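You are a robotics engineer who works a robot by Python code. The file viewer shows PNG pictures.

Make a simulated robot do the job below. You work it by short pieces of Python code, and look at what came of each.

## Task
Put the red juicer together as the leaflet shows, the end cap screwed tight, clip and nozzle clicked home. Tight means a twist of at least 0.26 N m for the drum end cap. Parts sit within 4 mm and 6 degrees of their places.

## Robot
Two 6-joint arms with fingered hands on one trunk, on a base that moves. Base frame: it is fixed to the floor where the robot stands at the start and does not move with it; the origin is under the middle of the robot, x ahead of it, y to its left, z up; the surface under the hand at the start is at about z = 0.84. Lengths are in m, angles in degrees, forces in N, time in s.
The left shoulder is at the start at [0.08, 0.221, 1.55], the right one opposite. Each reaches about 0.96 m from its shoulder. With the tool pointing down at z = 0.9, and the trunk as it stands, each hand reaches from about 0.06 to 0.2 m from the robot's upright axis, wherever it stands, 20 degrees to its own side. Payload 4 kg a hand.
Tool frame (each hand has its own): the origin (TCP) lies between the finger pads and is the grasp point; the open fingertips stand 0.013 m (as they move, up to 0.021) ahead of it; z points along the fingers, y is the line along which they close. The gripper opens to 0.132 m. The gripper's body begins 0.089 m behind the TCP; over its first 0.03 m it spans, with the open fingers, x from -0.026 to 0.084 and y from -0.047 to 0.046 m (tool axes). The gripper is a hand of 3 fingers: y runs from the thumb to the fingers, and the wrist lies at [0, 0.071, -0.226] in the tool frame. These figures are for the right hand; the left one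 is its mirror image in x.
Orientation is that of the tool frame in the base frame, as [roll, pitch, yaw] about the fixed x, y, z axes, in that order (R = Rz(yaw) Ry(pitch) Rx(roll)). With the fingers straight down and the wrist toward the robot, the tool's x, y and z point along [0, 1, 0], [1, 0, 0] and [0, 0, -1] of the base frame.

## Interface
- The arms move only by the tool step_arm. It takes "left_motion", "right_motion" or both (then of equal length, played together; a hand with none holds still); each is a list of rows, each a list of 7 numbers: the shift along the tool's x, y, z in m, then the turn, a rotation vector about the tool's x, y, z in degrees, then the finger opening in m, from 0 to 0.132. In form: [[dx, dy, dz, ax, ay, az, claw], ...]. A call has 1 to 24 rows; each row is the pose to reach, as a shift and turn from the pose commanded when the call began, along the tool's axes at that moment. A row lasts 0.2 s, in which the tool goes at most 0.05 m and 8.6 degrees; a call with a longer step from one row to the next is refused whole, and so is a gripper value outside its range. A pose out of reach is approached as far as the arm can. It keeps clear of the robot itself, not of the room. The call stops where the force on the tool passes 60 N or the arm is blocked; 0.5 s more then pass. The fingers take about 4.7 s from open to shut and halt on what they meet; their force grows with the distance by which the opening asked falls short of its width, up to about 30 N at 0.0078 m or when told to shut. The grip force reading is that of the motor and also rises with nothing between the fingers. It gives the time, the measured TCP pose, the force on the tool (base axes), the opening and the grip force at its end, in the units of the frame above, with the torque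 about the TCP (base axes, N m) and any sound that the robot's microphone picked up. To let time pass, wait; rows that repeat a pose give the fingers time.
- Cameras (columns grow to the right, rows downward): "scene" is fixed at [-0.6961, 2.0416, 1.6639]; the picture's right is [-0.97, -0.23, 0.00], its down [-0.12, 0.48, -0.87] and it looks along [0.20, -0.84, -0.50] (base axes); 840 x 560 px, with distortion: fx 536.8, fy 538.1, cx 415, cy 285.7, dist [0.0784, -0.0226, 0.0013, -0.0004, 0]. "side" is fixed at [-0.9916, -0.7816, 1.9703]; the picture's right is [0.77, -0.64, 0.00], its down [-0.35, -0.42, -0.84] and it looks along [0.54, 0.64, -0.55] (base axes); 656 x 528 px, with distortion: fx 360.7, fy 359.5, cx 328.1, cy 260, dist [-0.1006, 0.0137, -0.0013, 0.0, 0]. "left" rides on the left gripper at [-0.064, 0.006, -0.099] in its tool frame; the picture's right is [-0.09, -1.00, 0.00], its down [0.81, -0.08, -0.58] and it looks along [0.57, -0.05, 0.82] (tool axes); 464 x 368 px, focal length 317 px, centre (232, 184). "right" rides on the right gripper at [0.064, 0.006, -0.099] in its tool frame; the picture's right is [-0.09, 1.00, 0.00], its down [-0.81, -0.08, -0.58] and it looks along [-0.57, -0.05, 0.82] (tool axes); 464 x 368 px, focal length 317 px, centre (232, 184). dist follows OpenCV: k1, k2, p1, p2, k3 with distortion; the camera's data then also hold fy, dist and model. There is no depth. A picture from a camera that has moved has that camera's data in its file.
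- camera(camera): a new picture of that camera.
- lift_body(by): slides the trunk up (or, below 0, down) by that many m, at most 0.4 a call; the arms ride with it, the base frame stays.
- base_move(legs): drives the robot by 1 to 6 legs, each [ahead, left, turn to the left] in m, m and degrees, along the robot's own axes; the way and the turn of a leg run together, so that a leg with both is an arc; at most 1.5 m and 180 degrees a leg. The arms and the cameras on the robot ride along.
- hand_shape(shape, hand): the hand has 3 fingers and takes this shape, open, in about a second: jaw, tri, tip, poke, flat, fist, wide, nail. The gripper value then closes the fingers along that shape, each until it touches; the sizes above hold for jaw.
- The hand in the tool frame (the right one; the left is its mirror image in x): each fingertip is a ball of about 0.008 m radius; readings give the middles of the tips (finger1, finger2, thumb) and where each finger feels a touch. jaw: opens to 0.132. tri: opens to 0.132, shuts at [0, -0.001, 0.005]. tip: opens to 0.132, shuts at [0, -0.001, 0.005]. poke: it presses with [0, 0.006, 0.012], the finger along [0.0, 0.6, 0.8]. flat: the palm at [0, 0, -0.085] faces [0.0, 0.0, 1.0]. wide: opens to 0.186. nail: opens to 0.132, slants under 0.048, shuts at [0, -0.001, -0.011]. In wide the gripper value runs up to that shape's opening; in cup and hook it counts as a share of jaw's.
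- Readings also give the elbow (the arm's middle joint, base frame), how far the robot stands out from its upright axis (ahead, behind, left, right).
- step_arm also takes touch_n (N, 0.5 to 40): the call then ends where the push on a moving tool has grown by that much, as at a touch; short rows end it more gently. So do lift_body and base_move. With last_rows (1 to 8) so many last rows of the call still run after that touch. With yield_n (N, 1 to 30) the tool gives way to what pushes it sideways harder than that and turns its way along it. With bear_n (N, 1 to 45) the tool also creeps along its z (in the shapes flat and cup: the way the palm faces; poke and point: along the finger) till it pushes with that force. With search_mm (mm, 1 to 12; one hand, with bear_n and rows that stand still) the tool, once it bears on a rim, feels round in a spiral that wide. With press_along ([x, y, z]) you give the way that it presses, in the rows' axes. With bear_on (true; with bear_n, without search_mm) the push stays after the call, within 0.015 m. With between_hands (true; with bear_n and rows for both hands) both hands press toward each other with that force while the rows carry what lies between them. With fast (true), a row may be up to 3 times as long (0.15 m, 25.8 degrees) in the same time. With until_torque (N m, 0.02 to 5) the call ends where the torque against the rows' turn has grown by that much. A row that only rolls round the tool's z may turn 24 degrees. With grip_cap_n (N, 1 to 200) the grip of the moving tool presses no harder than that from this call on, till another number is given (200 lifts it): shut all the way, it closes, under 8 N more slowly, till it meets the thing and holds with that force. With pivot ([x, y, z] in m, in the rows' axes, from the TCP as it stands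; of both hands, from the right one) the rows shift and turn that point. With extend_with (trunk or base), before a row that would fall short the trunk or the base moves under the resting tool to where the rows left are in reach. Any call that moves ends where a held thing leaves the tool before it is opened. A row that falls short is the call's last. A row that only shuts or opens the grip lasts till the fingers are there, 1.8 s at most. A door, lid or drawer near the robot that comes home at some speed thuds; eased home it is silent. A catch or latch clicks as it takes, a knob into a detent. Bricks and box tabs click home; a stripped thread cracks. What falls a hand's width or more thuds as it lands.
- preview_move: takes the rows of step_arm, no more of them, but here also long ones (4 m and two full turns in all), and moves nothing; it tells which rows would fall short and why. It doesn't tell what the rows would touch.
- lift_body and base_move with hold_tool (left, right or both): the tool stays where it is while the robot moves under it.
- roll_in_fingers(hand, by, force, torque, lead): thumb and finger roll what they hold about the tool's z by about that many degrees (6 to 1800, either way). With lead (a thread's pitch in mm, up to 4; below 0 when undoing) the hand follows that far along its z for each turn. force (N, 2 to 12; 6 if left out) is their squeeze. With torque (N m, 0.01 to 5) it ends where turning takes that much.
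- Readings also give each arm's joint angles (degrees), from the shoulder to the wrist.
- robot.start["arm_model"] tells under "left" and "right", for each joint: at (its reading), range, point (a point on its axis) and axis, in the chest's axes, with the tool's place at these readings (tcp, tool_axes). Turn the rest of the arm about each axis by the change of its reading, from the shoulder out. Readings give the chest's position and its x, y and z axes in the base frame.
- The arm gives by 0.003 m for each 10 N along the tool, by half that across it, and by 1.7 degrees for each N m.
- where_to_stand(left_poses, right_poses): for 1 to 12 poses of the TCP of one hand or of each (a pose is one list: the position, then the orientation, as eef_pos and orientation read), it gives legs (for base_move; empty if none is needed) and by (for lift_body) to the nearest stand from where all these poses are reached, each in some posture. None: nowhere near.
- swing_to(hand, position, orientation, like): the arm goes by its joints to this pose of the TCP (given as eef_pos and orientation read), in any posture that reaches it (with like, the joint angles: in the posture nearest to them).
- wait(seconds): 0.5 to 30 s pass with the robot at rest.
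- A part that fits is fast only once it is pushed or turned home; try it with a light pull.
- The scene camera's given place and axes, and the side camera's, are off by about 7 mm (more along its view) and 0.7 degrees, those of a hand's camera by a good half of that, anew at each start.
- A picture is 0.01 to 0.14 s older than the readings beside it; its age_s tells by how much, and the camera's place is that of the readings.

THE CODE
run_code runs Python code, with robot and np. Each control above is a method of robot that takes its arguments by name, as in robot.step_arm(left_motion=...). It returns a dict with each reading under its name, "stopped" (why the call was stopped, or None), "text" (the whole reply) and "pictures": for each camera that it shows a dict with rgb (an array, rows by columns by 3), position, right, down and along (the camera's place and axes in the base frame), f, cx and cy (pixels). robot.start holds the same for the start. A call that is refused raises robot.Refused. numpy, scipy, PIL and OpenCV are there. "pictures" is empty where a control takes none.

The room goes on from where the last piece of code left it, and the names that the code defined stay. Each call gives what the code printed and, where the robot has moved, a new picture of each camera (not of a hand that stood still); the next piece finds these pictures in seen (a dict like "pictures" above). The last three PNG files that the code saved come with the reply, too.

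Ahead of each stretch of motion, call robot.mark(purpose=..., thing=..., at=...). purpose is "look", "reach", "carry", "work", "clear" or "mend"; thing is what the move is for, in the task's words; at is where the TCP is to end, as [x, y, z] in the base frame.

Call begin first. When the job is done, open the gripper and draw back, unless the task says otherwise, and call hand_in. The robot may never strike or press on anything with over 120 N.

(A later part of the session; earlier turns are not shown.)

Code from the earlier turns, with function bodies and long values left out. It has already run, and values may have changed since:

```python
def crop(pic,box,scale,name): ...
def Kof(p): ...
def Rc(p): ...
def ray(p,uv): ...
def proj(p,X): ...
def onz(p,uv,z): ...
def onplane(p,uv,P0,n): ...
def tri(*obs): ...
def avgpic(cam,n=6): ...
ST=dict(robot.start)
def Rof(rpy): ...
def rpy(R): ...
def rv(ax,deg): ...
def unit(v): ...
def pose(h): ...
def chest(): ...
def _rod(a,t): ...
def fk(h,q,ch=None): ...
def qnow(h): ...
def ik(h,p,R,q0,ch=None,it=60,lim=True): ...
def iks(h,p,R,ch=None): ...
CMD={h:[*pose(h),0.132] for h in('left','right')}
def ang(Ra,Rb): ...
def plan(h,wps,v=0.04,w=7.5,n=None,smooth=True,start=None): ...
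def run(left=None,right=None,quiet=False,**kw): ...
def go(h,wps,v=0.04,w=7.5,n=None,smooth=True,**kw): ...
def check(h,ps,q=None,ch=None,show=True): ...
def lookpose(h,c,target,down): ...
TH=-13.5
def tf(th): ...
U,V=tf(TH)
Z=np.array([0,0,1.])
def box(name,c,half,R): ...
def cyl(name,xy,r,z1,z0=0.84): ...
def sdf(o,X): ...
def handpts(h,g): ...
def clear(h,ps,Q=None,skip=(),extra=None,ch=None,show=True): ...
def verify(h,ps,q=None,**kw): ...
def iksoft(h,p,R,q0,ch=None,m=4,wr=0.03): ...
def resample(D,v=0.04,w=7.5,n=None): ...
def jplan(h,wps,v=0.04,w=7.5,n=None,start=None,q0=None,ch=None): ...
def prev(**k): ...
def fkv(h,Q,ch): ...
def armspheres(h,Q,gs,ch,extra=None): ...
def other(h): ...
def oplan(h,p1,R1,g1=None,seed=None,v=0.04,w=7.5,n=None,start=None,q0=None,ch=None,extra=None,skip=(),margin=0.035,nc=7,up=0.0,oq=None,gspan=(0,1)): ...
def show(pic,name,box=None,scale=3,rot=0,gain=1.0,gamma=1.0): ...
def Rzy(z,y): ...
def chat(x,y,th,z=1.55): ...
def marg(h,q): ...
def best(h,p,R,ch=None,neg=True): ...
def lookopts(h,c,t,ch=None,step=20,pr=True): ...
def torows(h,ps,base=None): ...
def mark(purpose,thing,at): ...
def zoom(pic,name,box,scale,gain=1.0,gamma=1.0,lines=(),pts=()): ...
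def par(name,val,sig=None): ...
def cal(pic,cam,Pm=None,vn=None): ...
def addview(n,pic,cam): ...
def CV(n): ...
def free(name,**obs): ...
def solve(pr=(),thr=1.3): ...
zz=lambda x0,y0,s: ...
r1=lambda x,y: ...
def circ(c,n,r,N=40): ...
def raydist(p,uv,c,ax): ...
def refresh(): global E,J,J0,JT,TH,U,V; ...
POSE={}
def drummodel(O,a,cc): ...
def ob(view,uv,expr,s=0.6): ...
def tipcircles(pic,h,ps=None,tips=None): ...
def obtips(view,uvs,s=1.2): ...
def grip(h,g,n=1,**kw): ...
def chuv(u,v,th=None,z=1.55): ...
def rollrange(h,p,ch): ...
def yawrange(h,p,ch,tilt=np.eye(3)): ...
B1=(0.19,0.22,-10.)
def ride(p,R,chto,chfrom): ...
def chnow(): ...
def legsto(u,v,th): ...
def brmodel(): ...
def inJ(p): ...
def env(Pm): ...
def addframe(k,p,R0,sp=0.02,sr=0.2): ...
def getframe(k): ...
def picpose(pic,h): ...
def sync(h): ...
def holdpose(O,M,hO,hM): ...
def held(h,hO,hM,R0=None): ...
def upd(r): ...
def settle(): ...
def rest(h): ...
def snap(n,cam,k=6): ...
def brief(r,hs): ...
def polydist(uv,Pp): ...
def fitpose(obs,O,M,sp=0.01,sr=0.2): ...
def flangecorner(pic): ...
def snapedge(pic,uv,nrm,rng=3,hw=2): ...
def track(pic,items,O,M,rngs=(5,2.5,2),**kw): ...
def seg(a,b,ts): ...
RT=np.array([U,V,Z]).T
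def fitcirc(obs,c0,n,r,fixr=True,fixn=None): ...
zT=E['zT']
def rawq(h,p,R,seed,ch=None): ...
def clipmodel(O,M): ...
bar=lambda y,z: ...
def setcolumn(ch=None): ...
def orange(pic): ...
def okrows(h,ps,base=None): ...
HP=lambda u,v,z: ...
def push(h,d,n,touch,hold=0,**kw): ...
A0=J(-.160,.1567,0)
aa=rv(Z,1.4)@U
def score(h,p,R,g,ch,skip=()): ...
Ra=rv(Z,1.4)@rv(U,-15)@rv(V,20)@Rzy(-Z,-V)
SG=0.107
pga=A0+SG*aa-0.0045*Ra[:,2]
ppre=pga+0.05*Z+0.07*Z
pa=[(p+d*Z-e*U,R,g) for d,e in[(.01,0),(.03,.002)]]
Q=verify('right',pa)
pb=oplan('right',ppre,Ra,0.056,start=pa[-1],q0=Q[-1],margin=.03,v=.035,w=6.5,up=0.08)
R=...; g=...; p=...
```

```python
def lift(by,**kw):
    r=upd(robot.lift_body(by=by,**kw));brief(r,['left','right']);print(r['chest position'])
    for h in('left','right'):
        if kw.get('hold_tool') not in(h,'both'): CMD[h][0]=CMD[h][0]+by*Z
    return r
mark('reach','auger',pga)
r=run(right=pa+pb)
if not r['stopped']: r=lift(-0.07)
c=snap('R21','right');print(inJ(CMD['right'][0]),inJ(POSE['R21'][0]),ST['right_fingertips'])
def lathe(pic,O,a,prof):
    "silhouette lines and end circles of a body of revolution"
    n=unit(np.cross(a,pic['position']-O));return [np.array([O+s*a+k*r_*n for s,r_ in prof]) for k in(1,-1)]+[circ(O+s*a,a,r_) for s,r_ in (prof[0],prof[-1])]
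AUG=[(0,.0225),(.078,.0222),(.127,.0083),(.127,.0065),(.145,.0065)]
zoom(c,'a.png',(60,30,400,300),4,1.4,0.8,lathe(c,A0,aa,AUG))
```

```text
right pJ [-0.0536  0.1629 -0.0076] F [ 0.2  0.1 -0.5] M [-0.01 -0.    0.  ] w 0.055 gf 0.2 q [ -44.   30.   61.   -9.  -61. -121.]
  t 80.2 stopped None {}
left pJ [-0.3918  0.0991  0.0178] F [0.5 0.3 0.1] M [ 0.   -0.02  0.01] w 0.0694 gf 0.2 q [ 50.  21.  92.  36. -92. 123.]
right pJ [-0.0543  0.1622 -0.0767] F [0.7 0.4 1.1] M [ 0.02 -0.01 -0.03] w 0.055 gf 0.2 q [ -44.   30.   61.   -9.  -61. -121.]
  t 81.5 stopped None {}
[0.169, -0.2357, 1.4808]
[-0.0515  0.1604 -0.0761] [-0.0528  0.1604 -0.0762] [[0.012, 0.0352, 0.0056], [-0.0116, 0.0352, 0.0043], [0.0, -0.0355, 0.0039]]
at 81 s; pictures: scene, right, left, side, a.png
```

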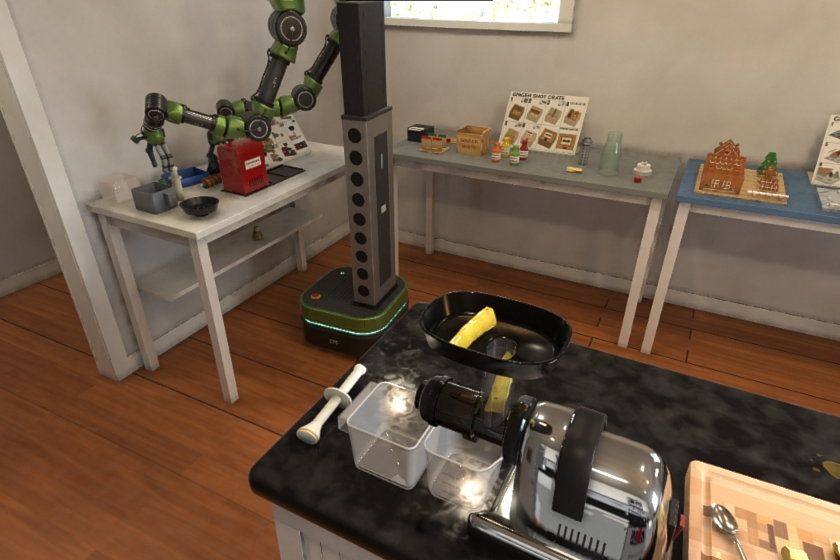

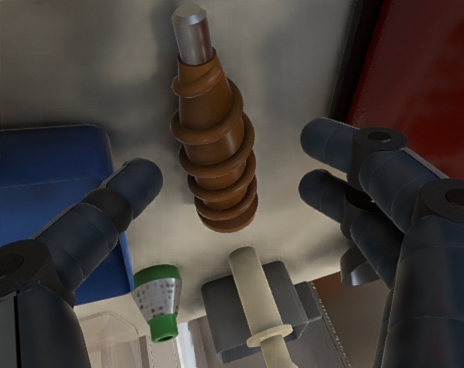

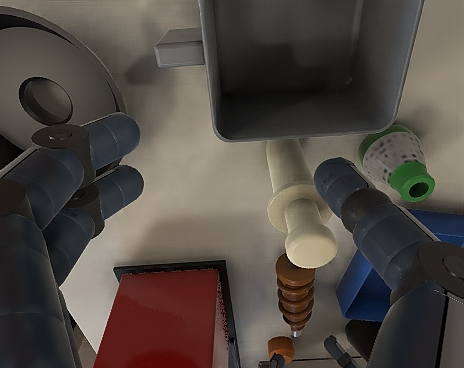

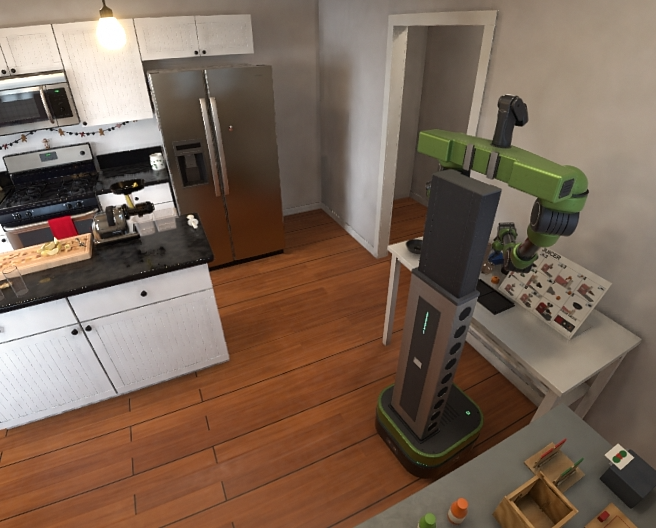

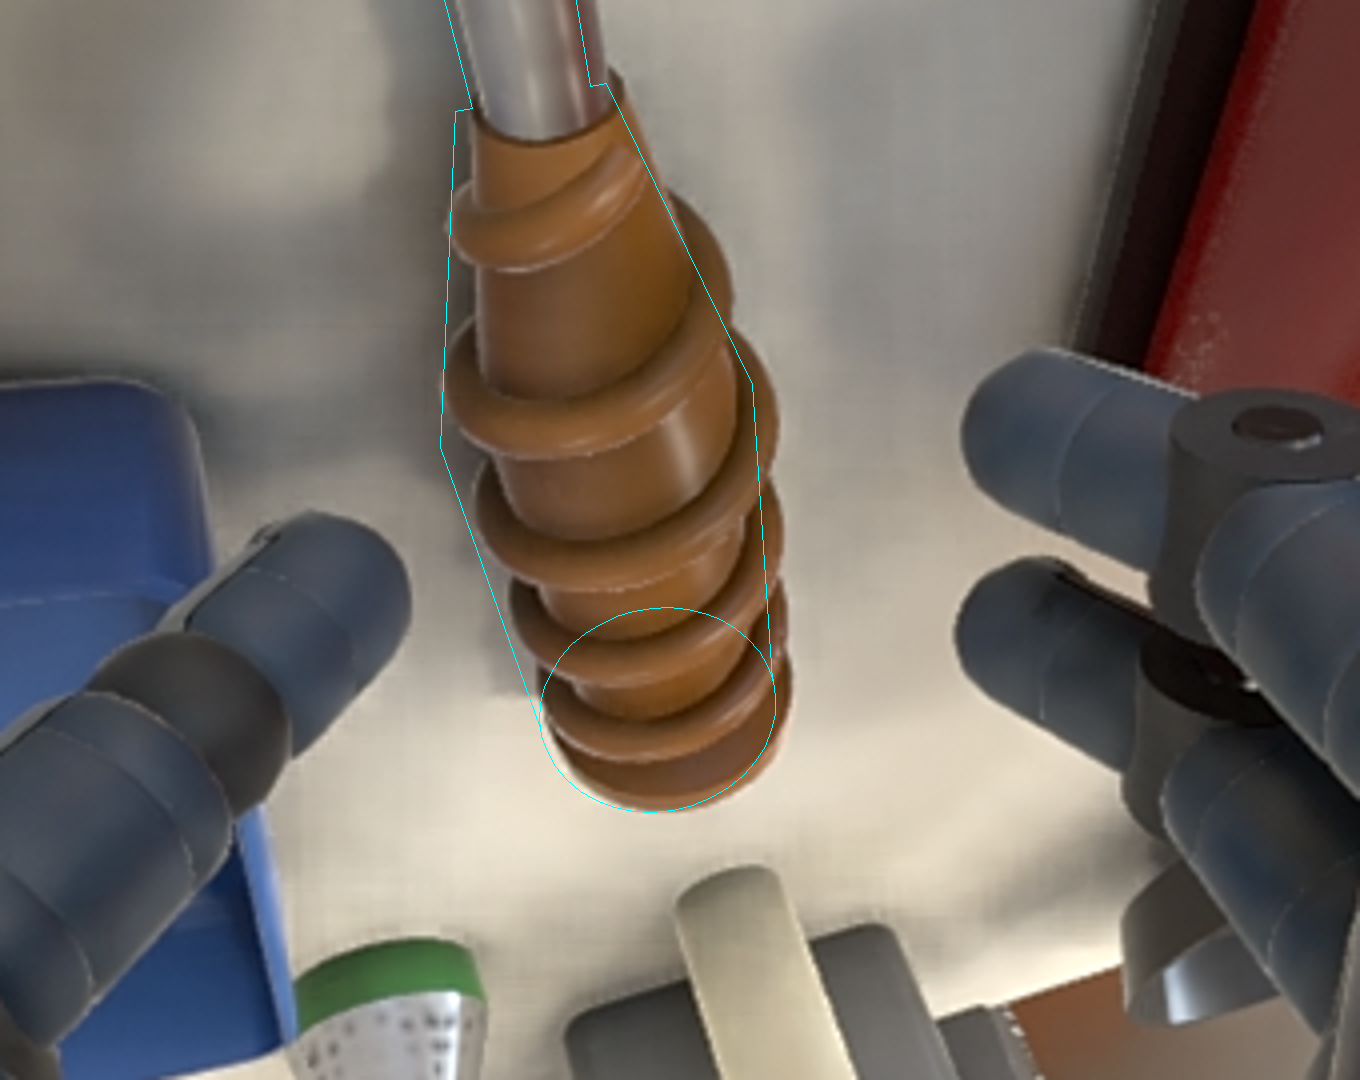

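```python
z4=zz(60,30,4)
c1=fitcirc([(c,z4(*uv)) for uv in[(473,112),(495,136),(535,146),(585,133),(622,100),(615,72)]],A0+.127*aa,aa,.0078)
print(inJ(c1[0]),c1[1:])
print([raydist(c,z4(*uv),A0,aa) for uv in[(452,2),(594,2),(473,115),(625,90),(537,680),(792,680),(473,510),(779,420),(508,600),(785,530)]],[raydist(c,uv,A0,aa) for uv in[(188,14)]])
A0n=A0-0.0015*V;aan=unit(A0+.13*aa-0.0019*V-A0n)
pga=A0n+SG*aan-0.004*Ra[:,2]+0.0003*Ra[:,1]
sync('right');pa=plan('right',[(pga,Ra,0.052)],v=0.015);verify('right',pa)
```

```text
[-0.0294  0.1589 -0.1234] (np.float64(0.0078), np.float64(0.4))
[(-0.0058, 0.1389), (0.0082, 0.1364), (-0.0066, 0.1265), (0.0101, 0.1263), (-0.0199, 0.021), (0.0256, 0.007), (-0.0206, 0.0676), (0.0252, 0.0752), (-0.02, 0.045), (0.0255, 0.0508)] [(0.0013, 0.144)]
rows 5 maxerr 0.0000 at 2 qmin [ -43.   30.   49.  -10.  -60. -121.] qmax [ -43.   32.   59.   -9.  -51. -120.] end [ -43.   32.   49.  -10.  -51. -120.] maxstep 3.0
clear {'table': (0.006, 4, 'fing'), 'motor': (0.042, 4, 'wrist'), 'leaflet': (0.043, 2, 'body'), 'cap': (0.028, 4, 'fing'), 'drum': (0.046, 4, 'fore'), 'chute': (0.025, 4, 'fore'), 'blue': (0.015, 3, 'fing')}
at 81 s; pictures: none, as the robot has not moved
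```

```python
A0n=A0-0.0028*V;aan=unit(A0+.135*aa-0.0015*V-A0n)
pga=A0n+SG*aan-0.0035*Ra[:,2]
r=go('right',[(pga,Ra,0.050)],v=0.015);p,R=rest('right');print(RT.T@(p-pga))
if np.linalg.norm(r['right_wrist_force'])<3 and 'right_touch' not in r: r=grip('right',0.014,2,grip_cap_n=24)
c=snap('R22','right')
zoom(c,'a.png',(60,0,400,368),3.5,1.4,0.8,lathe(c,A0n,aan,AUG))
```

```text
right pJ [-0.0538  0.1598 -0.1295] F [0.2 0.1 0.2] M [0.   0.   0.02] w 0.0507 gf 0.1 q [ -44.   32.   49.  -10.  -51. -120.]
  t 82.9 stopped None {}
[-0.0014  0.0018 -0.0026]
right pJ [-0.0533  0.1607 -0.1296] F [ 0.1 -0.4  0. ] M [-0.01  0.01  0.04] w 0.0314 gf 24.1 q [ -44.   32.   49.  -10.  -51. -120.]
  t 84.0 stopped None {'right_touch': [[0.0101, 0.0133, 0.0034], [-0.0127, 0.0213, 0.0075], [-0.0021, -0.0162, 0.0019]]}
[[0.0117, 0.0187, 0.0042], [-0.0114, 0.0256, 0.0048], [-0.0003, -0.0205, 0.0023]]
at 84 s; pictures: scene, right, side, a.png
```

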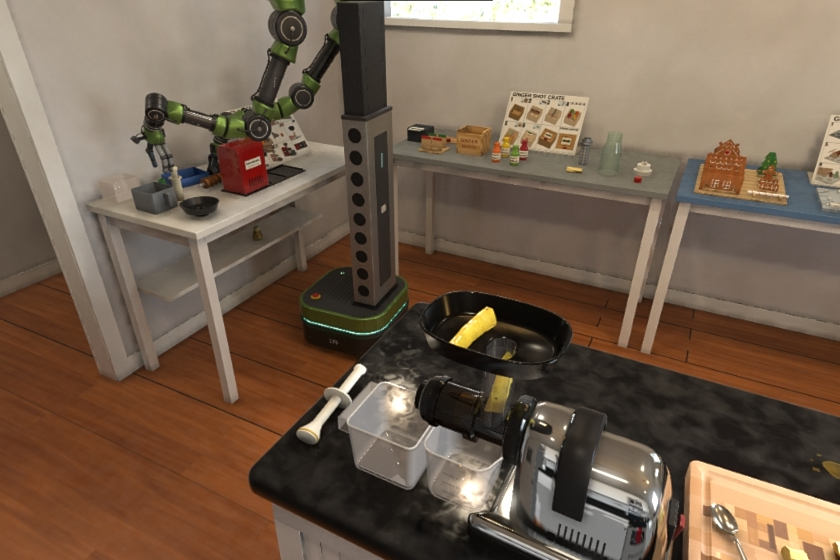

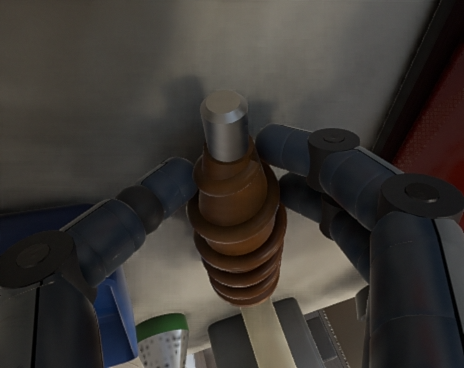

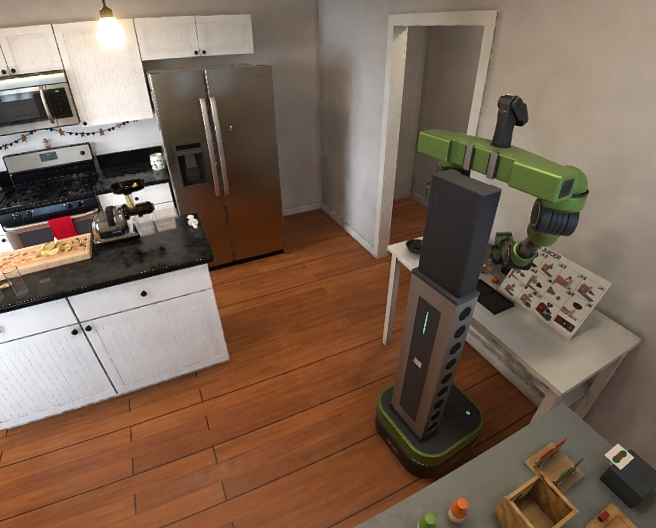

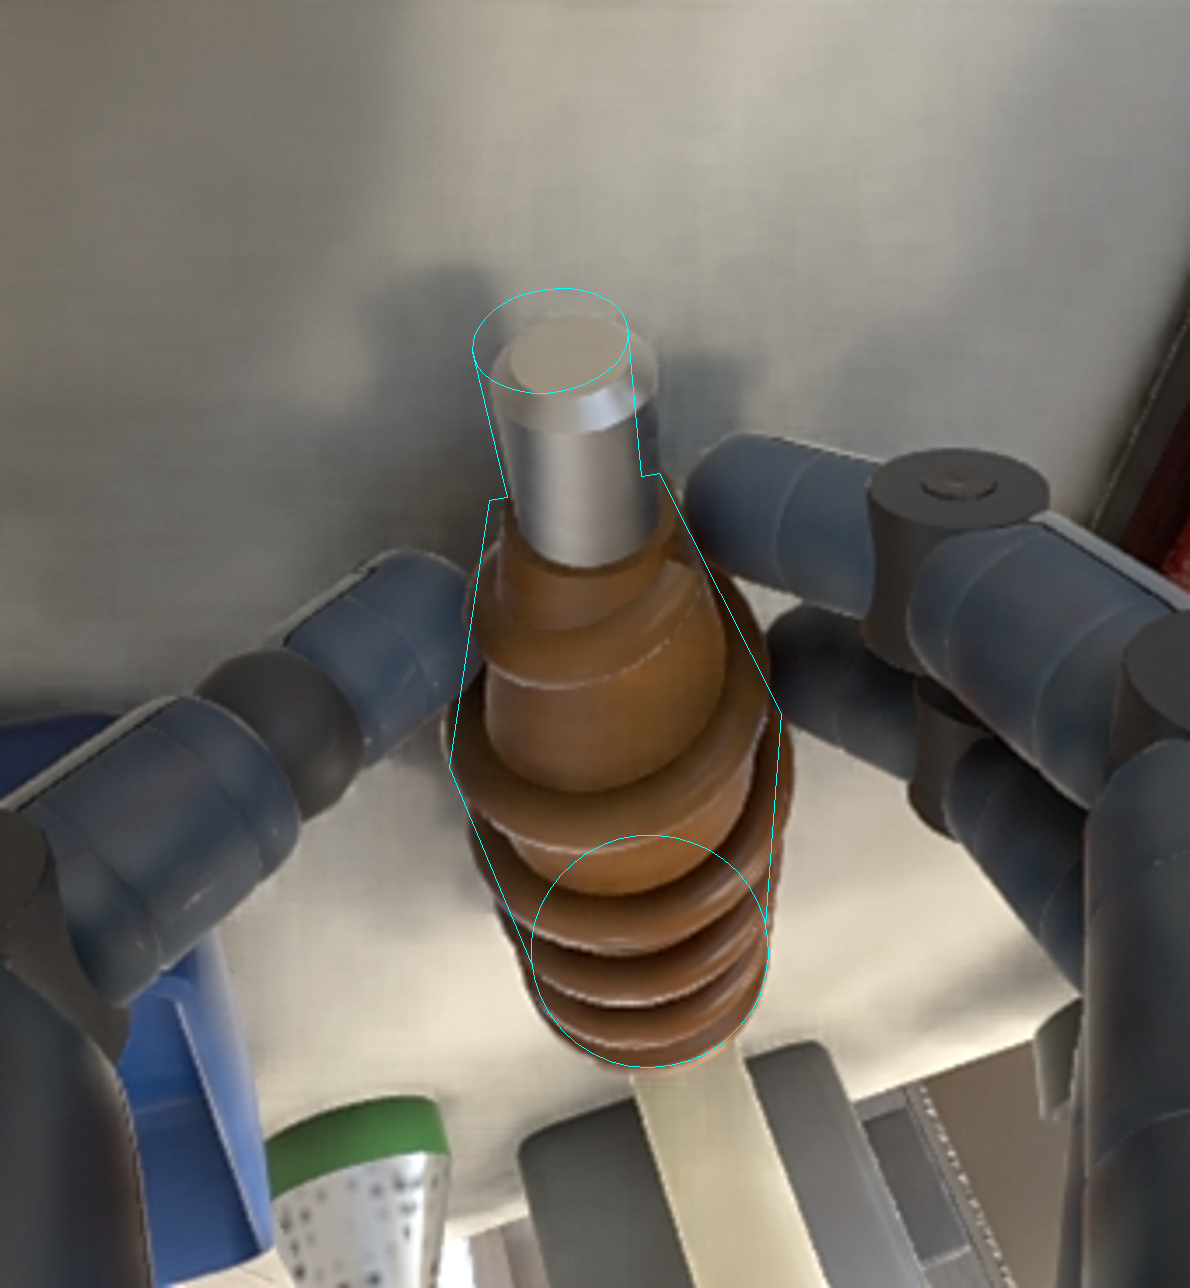

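```python
p,R=POSE['R22'];Ma=np.array([aan,np.cross(Z,aan),Z]).T;hO,hM=R.T@(A0n-p),R.T@Ma
HA=np.array([[*(hO+hM@[s,0,0]),r_] for s,r_ in[(-.018,.01),(.01,.028),(.04,.025),(.07,.024),(.14,.008)]])
HP=lambda u,v,z:holdpose(J(u,v,z),RT,hO,hM)
p,R,g=CMD['right'];pa=[(p+d*Z,R,g) for d in(.005,.018,.036)]
mark('carry','auger',HP(.14,0,0)[0])
r=run(right=pa)
c=snap('R23','right');cl=snap('L7','left');p,R=POSE['R23'];O,M=p+R@hO,R@hM
zoom(c,'a.png',(140,60,340,330),4,1.4,0.8,lathe(c,O,M[:,0],AUG))
zoom(cl,'b.png',(240,230,360,368),6,1.4,0.8,lathe(cl,O,M[:,0],AUG))
pb=oplan('right',*HP(.145,0,0.004),extra=HA,margin=.03,v=.03,w=5)
for p,R,g in pb[::2]: print(inJ(p),RT.T@(R@hM)[:,0])
```

```text
right pJ [-0.0548  0.1613 -0.0931] F [ 0.7  0.7 -1.3] M [ 0.02 -0.06 -0.06] w 0.0301 gf 24.4 q [ -44.   30.   58.   -9.  -58. -121.]
  t 85.2 stopped None {'right_touch': [[0.0081, 0.013, 0.0026], [-0.0119, 0.0175, 0.0078], [-0.0021, -0.0149, 0.0031]]}
rows 15 maxerr 0.0000 at 1 qmin [ -43.  -18.   62.  -13.  -85. -142.] qmax [ -20.   29.  133.    2.  -62. -120.] end [ -23.  -18.  133.    2.  -84. -142.] maxstep 9.0
clear {'table': (0.042, 0, 'held'), 'motor': (0.029, 6, 'held'), 'leaflet': (0.029, 1, 'body'), 'cap': (0.044, 0, 'fing'), 'bracket': (0.039, 3, 'fing'), 'drum': (0.017, 14, 'held'), 'chute': (0.029, 0, 'fore'), 'blue': (0.047, 0, 'held')}
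[-0.0437  0.1536 -0.0817] [0.9997 0.0186 0.0141]
[-0.0047  0.1319 -0.0503] [ 0.999  -0.0303  0.0331]
[ 0.0459  0.1153 -0.0249] [ 0.9957 -0.086   0.0342]
[ 0.102   0.1055 -0.0092] [ 0.9914 -0.1269  0.0307]
[ 0.1596  0.0939 -0.0034] [ 0.9906 -0.1339  0.0273]
[ 0.2154  0.0744 -0.0015] [ 0.9923 -0.1215  0.0239]
[0.2589 0.037  0.0024] [ 0.9961 -0.0863  0.0182]
[0.2522 0.0003 0.0052] [ 1. -0. -0.]
at 85 s; pictures: scene, right, side, a.png, b.png
```

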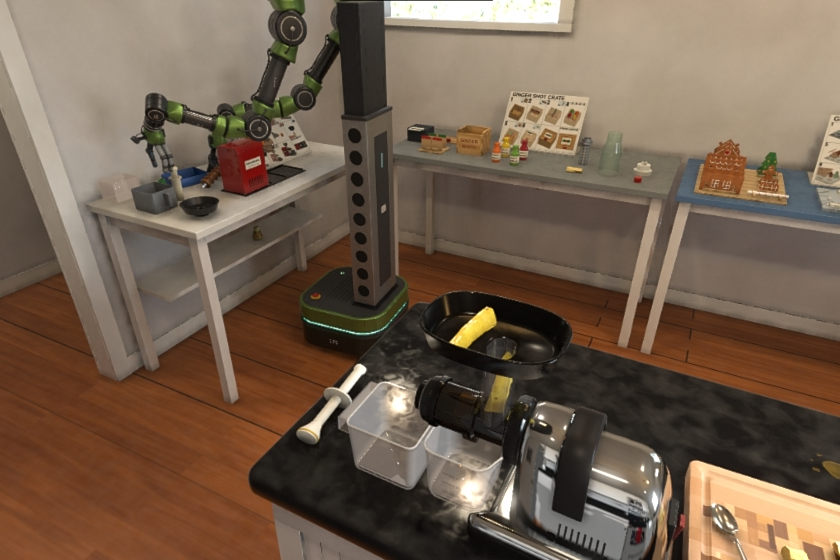

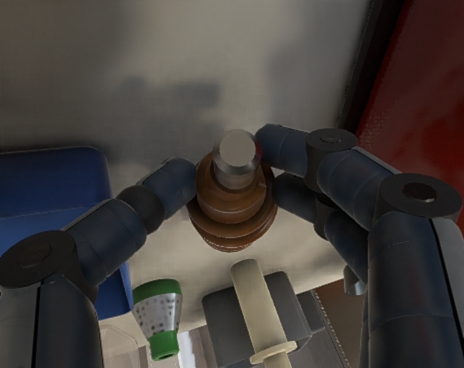

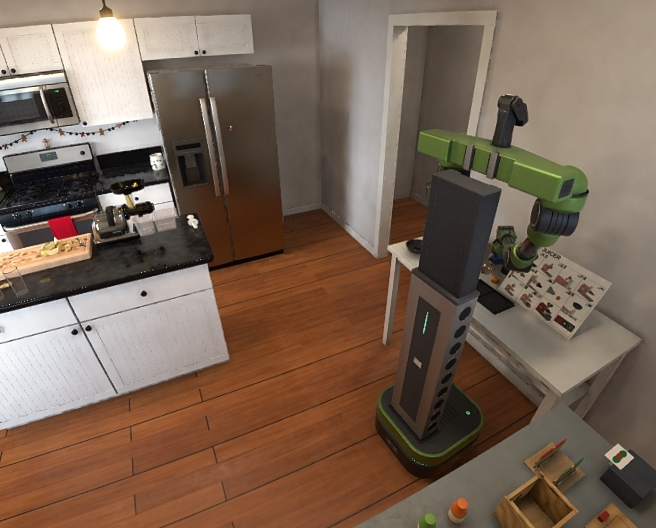

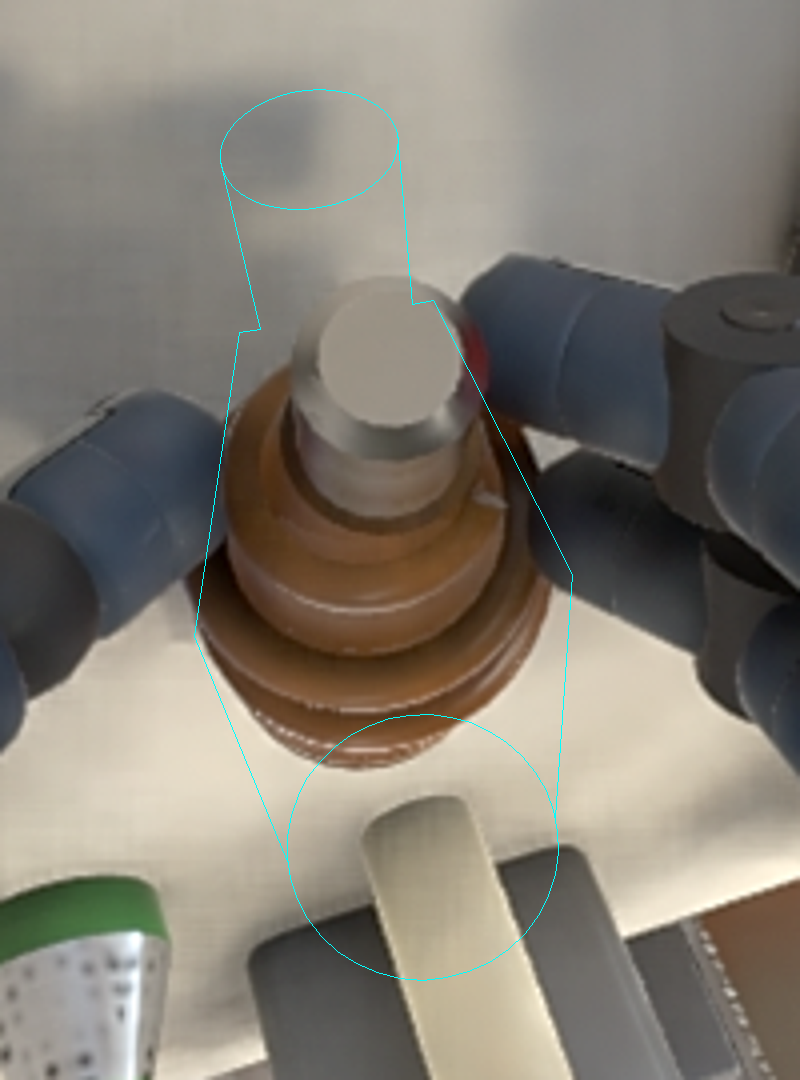

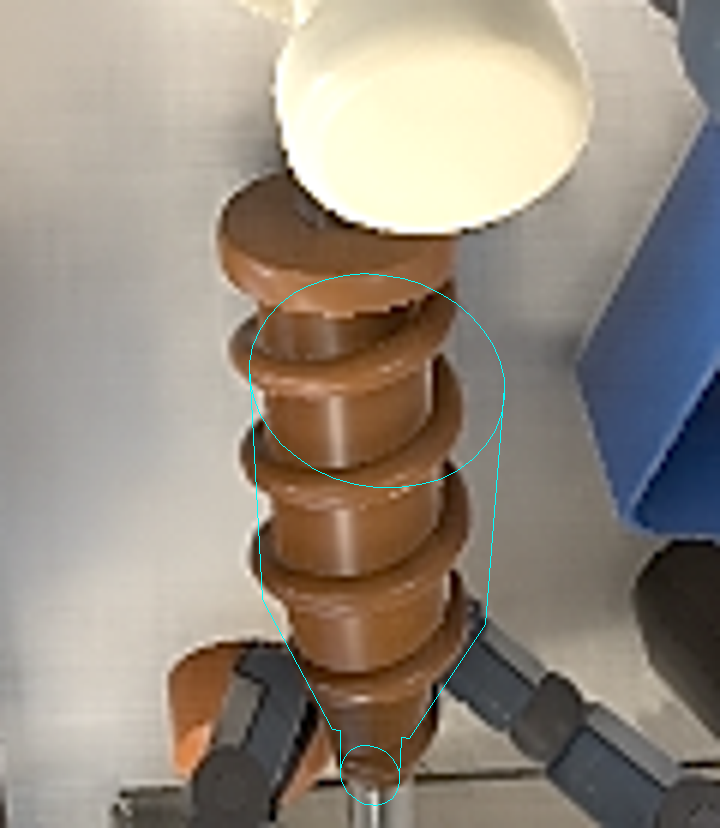

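```python
for lean,roll in[(0,-20),(5,-20),(5,-25),(10,-15),(10,-20),(10,-25),(14,-20)]:
  for B,z_ in[(B1,1.48),(B1,1.44),((.19,.27,-10),1.48)]:
    ch=chuv(*B,z_);R=rv(U,roll)@rv(V,lean)@Rzy(-Z,-V)
    print(lean,roll,B[1],z_,[ (x[0].tolist(),x[2],x[3][0]) if x else None for x in [score('right',A0n+.088*aa-.004*R[:,2],R,.05,ch,('blue',)),score('right',J(.12,0,0),R,.03,ch,('drum',)),score('right',J(.23,0,0),R,.03,ch)]])
```

```text
0 -20 0.22 1.48 [None, ([-49.0, 6.0, 110.0, -16.0, -104.0, -132.0], 'chute', 0.023), ([-38.0, -6.0, 123.0, -13.0, -102.0, -143.0], 'drum', 0.107)]
0 -20 0.22 1.44 [None, ([-49.0, 9.0, 114.0, -17.0, -110.0, -134.0], 'chute', 0.023), ([-38.0, -3.0, 128.0, -14.0, -109.0, -145.0], 'drum', 0.107)]
0 -20 0.27 1.48 [None, ([-56.0, 2.0, 115.0, -18.0, -106.0, -127.0], 'chute', 0.023), ([-44.0, -11.0, 129.0, -15.0, -104.0, -137.0], 'drum', 0.107)]
5 -20 0.22 1.48 [None, ([-48.0, 4.0, 113.0, -13.0, -101.0, -130.0], 'chute', 0.032), ([-35.0, -8.0, 125.0, -10.0, -99.0, -141.0], 'drum', 0.109)]
5 -20 0.22 1.44 [([-47.0, 53.0, 19.0, -15.0, -57.0, -119.0], 'chute', 0.023), ([-48.0, 7.0, 117.0, -14.0, -107.0, -131.0], 'chute', 0.032), ([-35.0, -5.0, 130.0, -10.0, -107.0, -143.0], 'drum', 0.109)]
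5 -20 0.27 1.48 [([-51.0, 44.0, 28.0, -16.0, -59.0, -116.0], 'chute', 0.024), ([-54.0, -0.0, 117.0, -15.0, -103.0, -124.0], 'chute', 0.032), ([-42.0, -14.0, 131.0, -12.0, -100.0, -135.0], 'drum', 0.109)]
5 -25 0.22 1.48 [None, ([-45.0, 6.0, 110.0, -9.0, -103.0, -131.0], 'chute', 0.031), ([-33.0, -5.0, 123.0, -6.0, -103.0, -142.0], 'drum', 0.109)]
5 -25 0.22 1.44 [None, ([-45.0, 8.0, 114.0, -9.0, -110.0, -132.0], 'chute', 0.031), ([-33.0, -3.0, 127.0, -6.0, -110.0, -143.0], 'drum', 0.109)]
5 -25 0.27 1.48 [None, ([-51.0, 1.0, 115.0, -10.0, -105.0, -125.0], 'chute', 0.031), ([-39.0, -11.0, 128.0, -7.0, -103.0, -137.0], 'drum', 0.109)]
10 -15 0.22 1.48 [([-48.0, 45.0, 26.0, -19.0, -51.0, -114.0], 'chute', 0.005), ([-48.0, -0.0, 117.0, -15.0, -95.0, -127.0], 'chute', 0.033), ([-35.0, -12.0, 129.0, -9.0, -92.0, -139.0], 'drum', 0.108)]
10 -15 0.22 1.44 [([-48.0, 40.0, 43.0, -16.0, -62.0, -118.0], 'chute', -0.007), ([-48.0, 2.0, 121.0, -15.0, -101.0, -129.0], 'chute', 0.033), ([-35.0, -10.0, 134.0, -9.0, -100.0, -140.0], 'drum', 0.108)]
10 -15 0.27 1.48 [([-52.0, 35.0, 45.0, -18.0, -60.0, -113.0], 'chute', 0.004), ([-55.0, -4.0, 122.0, -17.0, -97.0, -121.0], 'chute', 0.033), ([-42.0, -18.0, 134.0, -12.0, -92.0, -132.0], 'drum', 0.108)]
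10 -20 0.22 1.48 [None, ([-46.0, 2.0, 115.0, -10.0, -97.0, -128.0], 'chute', 0.033), ([-32.0, -10.0, 127.0, -6.0, -96.0, -140.0], 'drum', 0.108)]
10 -20 0.22 1.44 [([-46.0, 44.0, 35.0, -12.0, -61.0, -120.0], 'chute', 0.013), ([-46.0, 4.0, 119.0, -11.0, -104.0, -129.0], 'chute', 0.033), ([-32.0, -7.0, 131.0, -6.0, -104.0, -141.0], 'drum', 0.108)]
10 -20 0.27 1.48 [([-50.0, 38.0, 39.0, -13.0, -60.0, -116.0], 'chute', 0.022), ([-52.0, -3.0, 120.0, -12.0, -99.0, -122.0], 'chute', 0.033), ([-39.0, -16.0, 132.0, -8.0, -96.0, -134.0], 'drum', 0.108)]
10 -25 0.22 1.48 [None, ([-44.0, 3.0, 113.0, -6.0, -100.0, -129.0], 'chute', 0.032), ([-30.0, -7.0, 124.0, -2.0, -100.0, -141.0], 'drum', 0.108)]
10 -25 0.22 1.44 [([-45.0, 52.0, 20.0, -8.0, -56.0, -122.0], 'chute', 0.031), ([-44.0, 6.0, 117.0, -6.0, -107.0, -129.0], 'chute', 0.032), ([-30.0, -5.0, 129.0, -2.0, -107.0, -141.0], 'drum', 0.108)]
10 -25 0.27 1.48 [([-48.0, 43.0, 30.0, -9.0, -58.0, -118.0], 'cap', 0.034), ([-50.0, -1.0, 118.0, -8.0, -101.0, -123.0], 'chute', 0.032), ([-36.0, -14.0, 130.0, -4.0, -100.0, -136.0], 'drum', 0.108)]
14 -20 0.22 1.48 [([-45.0, 47.0, 23.0, -11.0, -48.0, -118.0], 'chute', 0.03), ([-44.0, -0.0, 117.0, -8.0, -95.0, -126.0], 'chute', 0.032), ([-30.0, -12.0, 128.0, -2.0, -93.0, -139.0], 'drum', 0.108)]
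14 -20 0.22 1.44 [([-45.0, 41.0, 42.0, -9.0, -61.0, -120.0], 'chute', 0.019), ([-44.0, 2.0, 121.0, -8.0, -101.0, -127.0], 'chute', 0.032), ([-30.0, -9.0, 133.0, -2.0, -101.0, -140.0], 'drum', 0.108)]
14 -20 0.27 1.48 [([-49.0, 35.0, 45.0, -11.0, -59.0, -116.0], 'chute', 0.026), ([-51.0, -5.0, 122.0, -10.0, -96.0, -120.0], 'chute', 0.032), ([-36.0, -18.0, 133.0, -5.0, -93.0, -133.0], 'drum', 0.108)]
at 85 s; pictures: none, as the robot has not moved
```

```python
mark('mend','auger',CMD['right'][0]-0.035*Z)
r=lift(-0.035,touch_n=6)
r=grip('right',0.058,1,grip_cap_n=200)
c=snap('R24','right');cl=snap('L8','left')
zoom(c,'a.png',(140,60,340,330),4.5,1.4,0.8,lathe(c,A0n,aan,AUG))
zoom(cl,'b.png',(240,230,360,368),6,1.4,0.8,lathe(cl,A0n,aan,AUG))
```

```text
left pJ [-0.3931  0.0988 -0.0189] F [ 0.3 -0.4 -0.1] M [-0.    0.02  0.04] w 0.0694 gf 0.0 q [ 50.  21.  91.  36. -92. 122.]
right pJ [-0.0541  0.1597 -0.1264] F [-0.8 -0.2  1.3] M [-0.04  0.22  0.04] w 0.0295 gf 24.1 q [ -44.   30.   58.   -8.  -58. -121.]
  t 88.2 stopped None {'right_touch': [[0.01, 0.0102, 0.0028], [-0.0125, 0.0177, 0.0052], [-0.002, -0.0158, 0.0034]]}
[0.1675, -0.2389, 1.4461]
right pJ [-0.0544  0.16   -0.1266] F [ 0.2 -0.2  0.4] M [-0.    0.01  0.  ] w 0.0574 gf 0.0 q [ -44.   30.   58.   -9.  -58. -121.]
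  t 89.7 stopped None {}
[[0.0119, 0.0369, 0.005], [-0.0115, 0.0362, 0.0053], [0.0003, -0.039, 0.0041]]
at 90 s; pictures: scene, right, left, side, a.png, b.png
```

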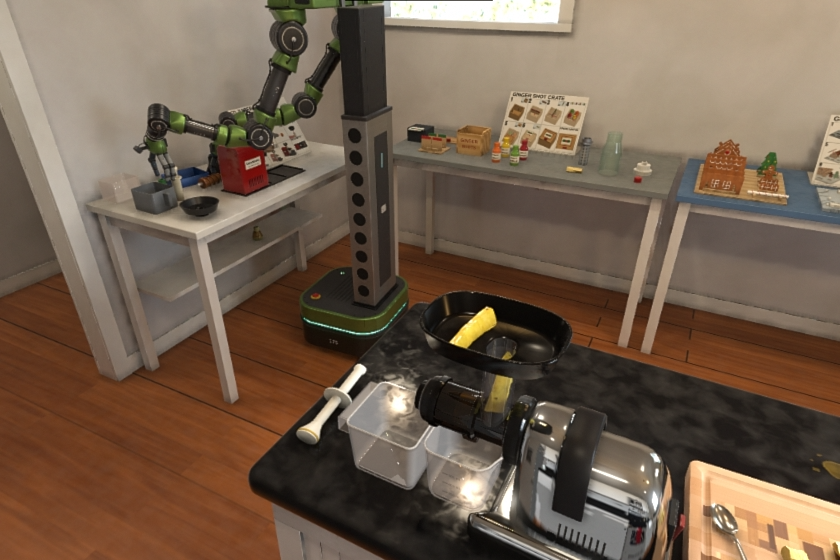

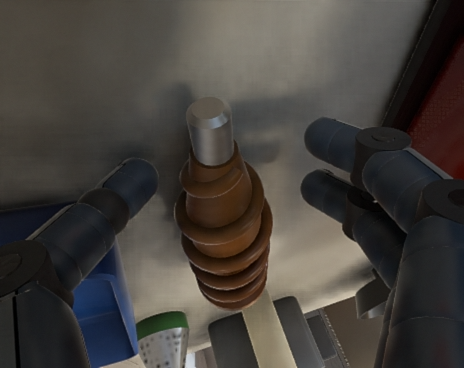

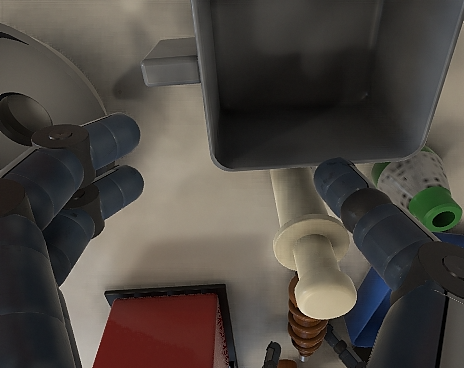

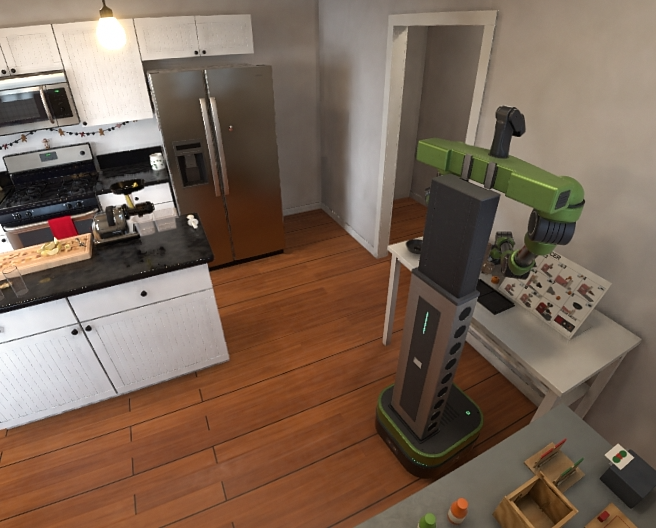

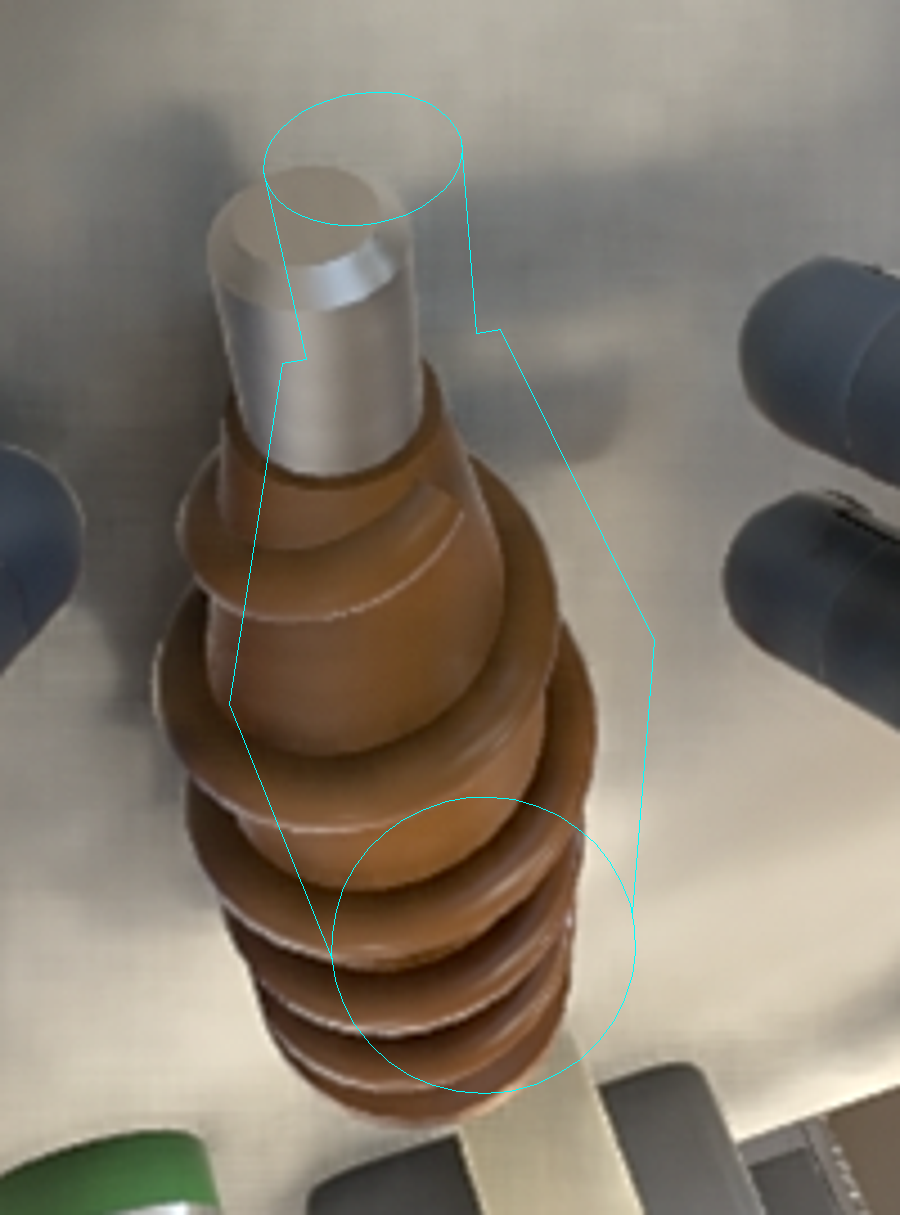

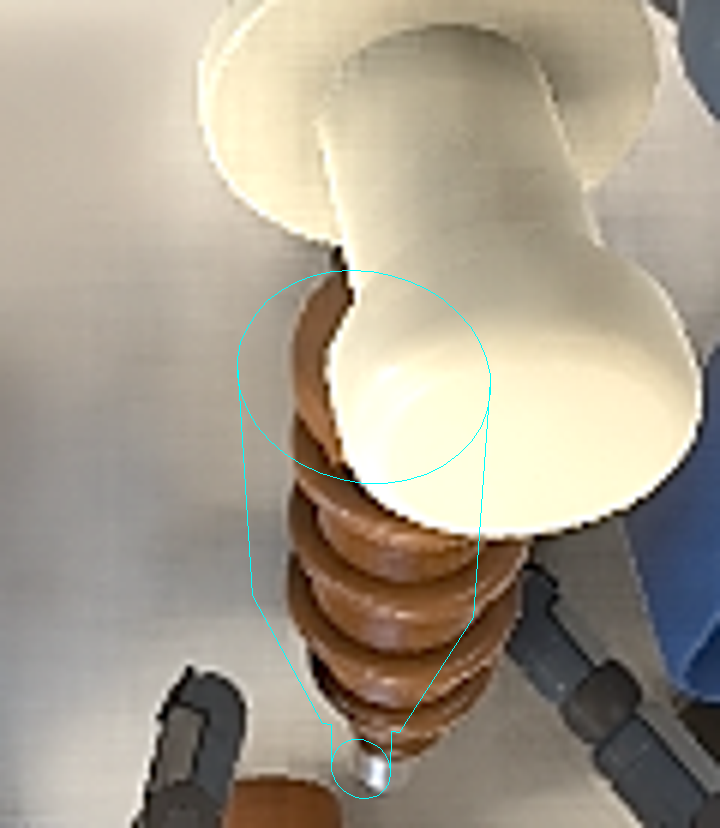

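```python
z45=zz(140,60,4.5);az=zT+.022
T1=onz(c,z45(305,216),az);D1_=onz(c,z45(418,977),az);aan=unit(T1-D1_);print(inJ(T1),inJ(D1_),np.linalg.norm(T1-D1_),np.degrees(np.arctan2(aan@V,aan@U)))
A0n=T1-.144*aan;ya=np.degrees(np.arctan2(aan@V,aan@U))
print([raydist(c,z45(*uv),A0n,aan) for uv in[(209,250),(414,235),(184,800),(597,730),(222,915),(585,850)]])
Ra=rv(Z,ya)@rv(U,-19)@rv(V,8)@Rzy(-Z,-V);SG=0.088
pga=A0n+SG*aan-0.0035*Ra[:,2]
sync('right');pa=plan('right',[(pga,Ra,0.058)],v=0.008,w=3.5);verify('right',pa);
```

```text
[-0.0183  0.1633 -0.1297] [-0.1669  0.1644 -0.1297] 0.14855141372110595 -0.4511116371077675
[(-0.0067, 0.1428), (0.0071, 0.1417), (-0.0218, 0.0765), (0.0227, 0.0788), (-0.0229, 0.0473), (0.0228, 0.0494)]
rows 6 maxerr 0.0001 at 3 qmin [ -46.   33.   18.  -15.  -59. -121.] qmax [ -44.   53.   54.   -9.  -53. -118.] end [ -46.   53.   18.  -15.  -53. -118.] maxstep 9.0
clear {'table': (0.002, 4, 'fing'), 'motor': (0.044, 0, 'wrist'), 'leaflet': (0.048, 0, 'body'), 'cap': (0.028, 0, 'body'), 'drum': (0.033, 0, 'fore'), 'chute': (0.014, 3, 'fore'), 'blue': (-0.011, 5, 'fing')}
at 90 s; pictures: none, as the robot has not moved
```

```python
def handpts(h,g):
    sx=1 if h=='right' else -1;S=[];y0=g/2+.0085
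    ys=[y0,y0+np.interp(g,[0,.03,.07,.132],[.019,.017,.013,.004]),y0+np.interp(g,[0,.03,.07,.132],[.034,.029,.019,-.004]),.032];zs=[.005,-.015,-.046,-.089]
    for t in np.linspace(0,3,7):
        y,z=np.interp(t,range(4),ys),np.interp(t,range(4),zs);r_=.008+.0015*t
        S+=[[-.012,y,z,r_],[.012,y,z,r_],[0,-y,z-.001,r_]]
    S+=[[0,.018,-.115,.03],[0,-.018,-.115,.03],[sx*.064,.006,-.108,.022],[sx*.04,.006,-.12,.02],[0,0.005,-.14,.042],[0,.03,-.175,.045]]
    return np.array(S)
p,R,g=CMD['right'];p1=p+0.003*V+0.001*Z;p2=p1+0.030*U-0.003*V
mark('mend','auger',p2)
r=run(right=[(p1,R,g),(p1,R,0.016)],grip_cap_n=12)
r=go('right',[(p2,R)],n=4)
r=grip('right',0.056,1,grip_cap_n=200)
c=snap('R25','right')
zoom(c,'a.png',(140,60,340,330),4.5,1.4,0.8)
```

```text
right pJ [-0.0537  0.1629 -0.1264] F [ 0.1 -0.6 -0.4] M [ 0.   -0.01  0.02] w 0.0288 gf 11.6 q [ -43.   31.   57.   -9.  -58. -121.]
  t 91.2 stopped None {'right_touch': [[0.0103, 0.0125, 0.0034], [-0.0125, 0.0175, 0.007], [-0.0025, -0.0168, 0.005]]}
right pJ [-0.0239  0.1599 -0.127 ] F [-0.2  0.5 -0.1] M [ 0.01  0.04 -0.02] w 0.0293 gf 12.0 q [ -42.   26.   65.   -7.  -61. -124.]
  t 92.5 stopped None {'right_touch': [[0.0104, 0.0126, 0.0025], [-0.0123, 0.0185, 0.0061], [-0.0015, -0.0156, 0.0036]]}
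right pJ [-0.0239  0.1598 -0.1268] F [-0.4  0.2 -0.1] M [-0.   -0.02 -0.02] w 0.0545 gf 0.1 q [ -42.   26.   65.   -7.  -61. -124.]
  t 93.8 stopped None {}
[[0.0125, 0.0356, 0.0054], [-0.0125, 0.0359, 0.0052], [0.0, -0.0364, 0.0045]]
at 94 s; pictures: scene, right, side, a.png
```

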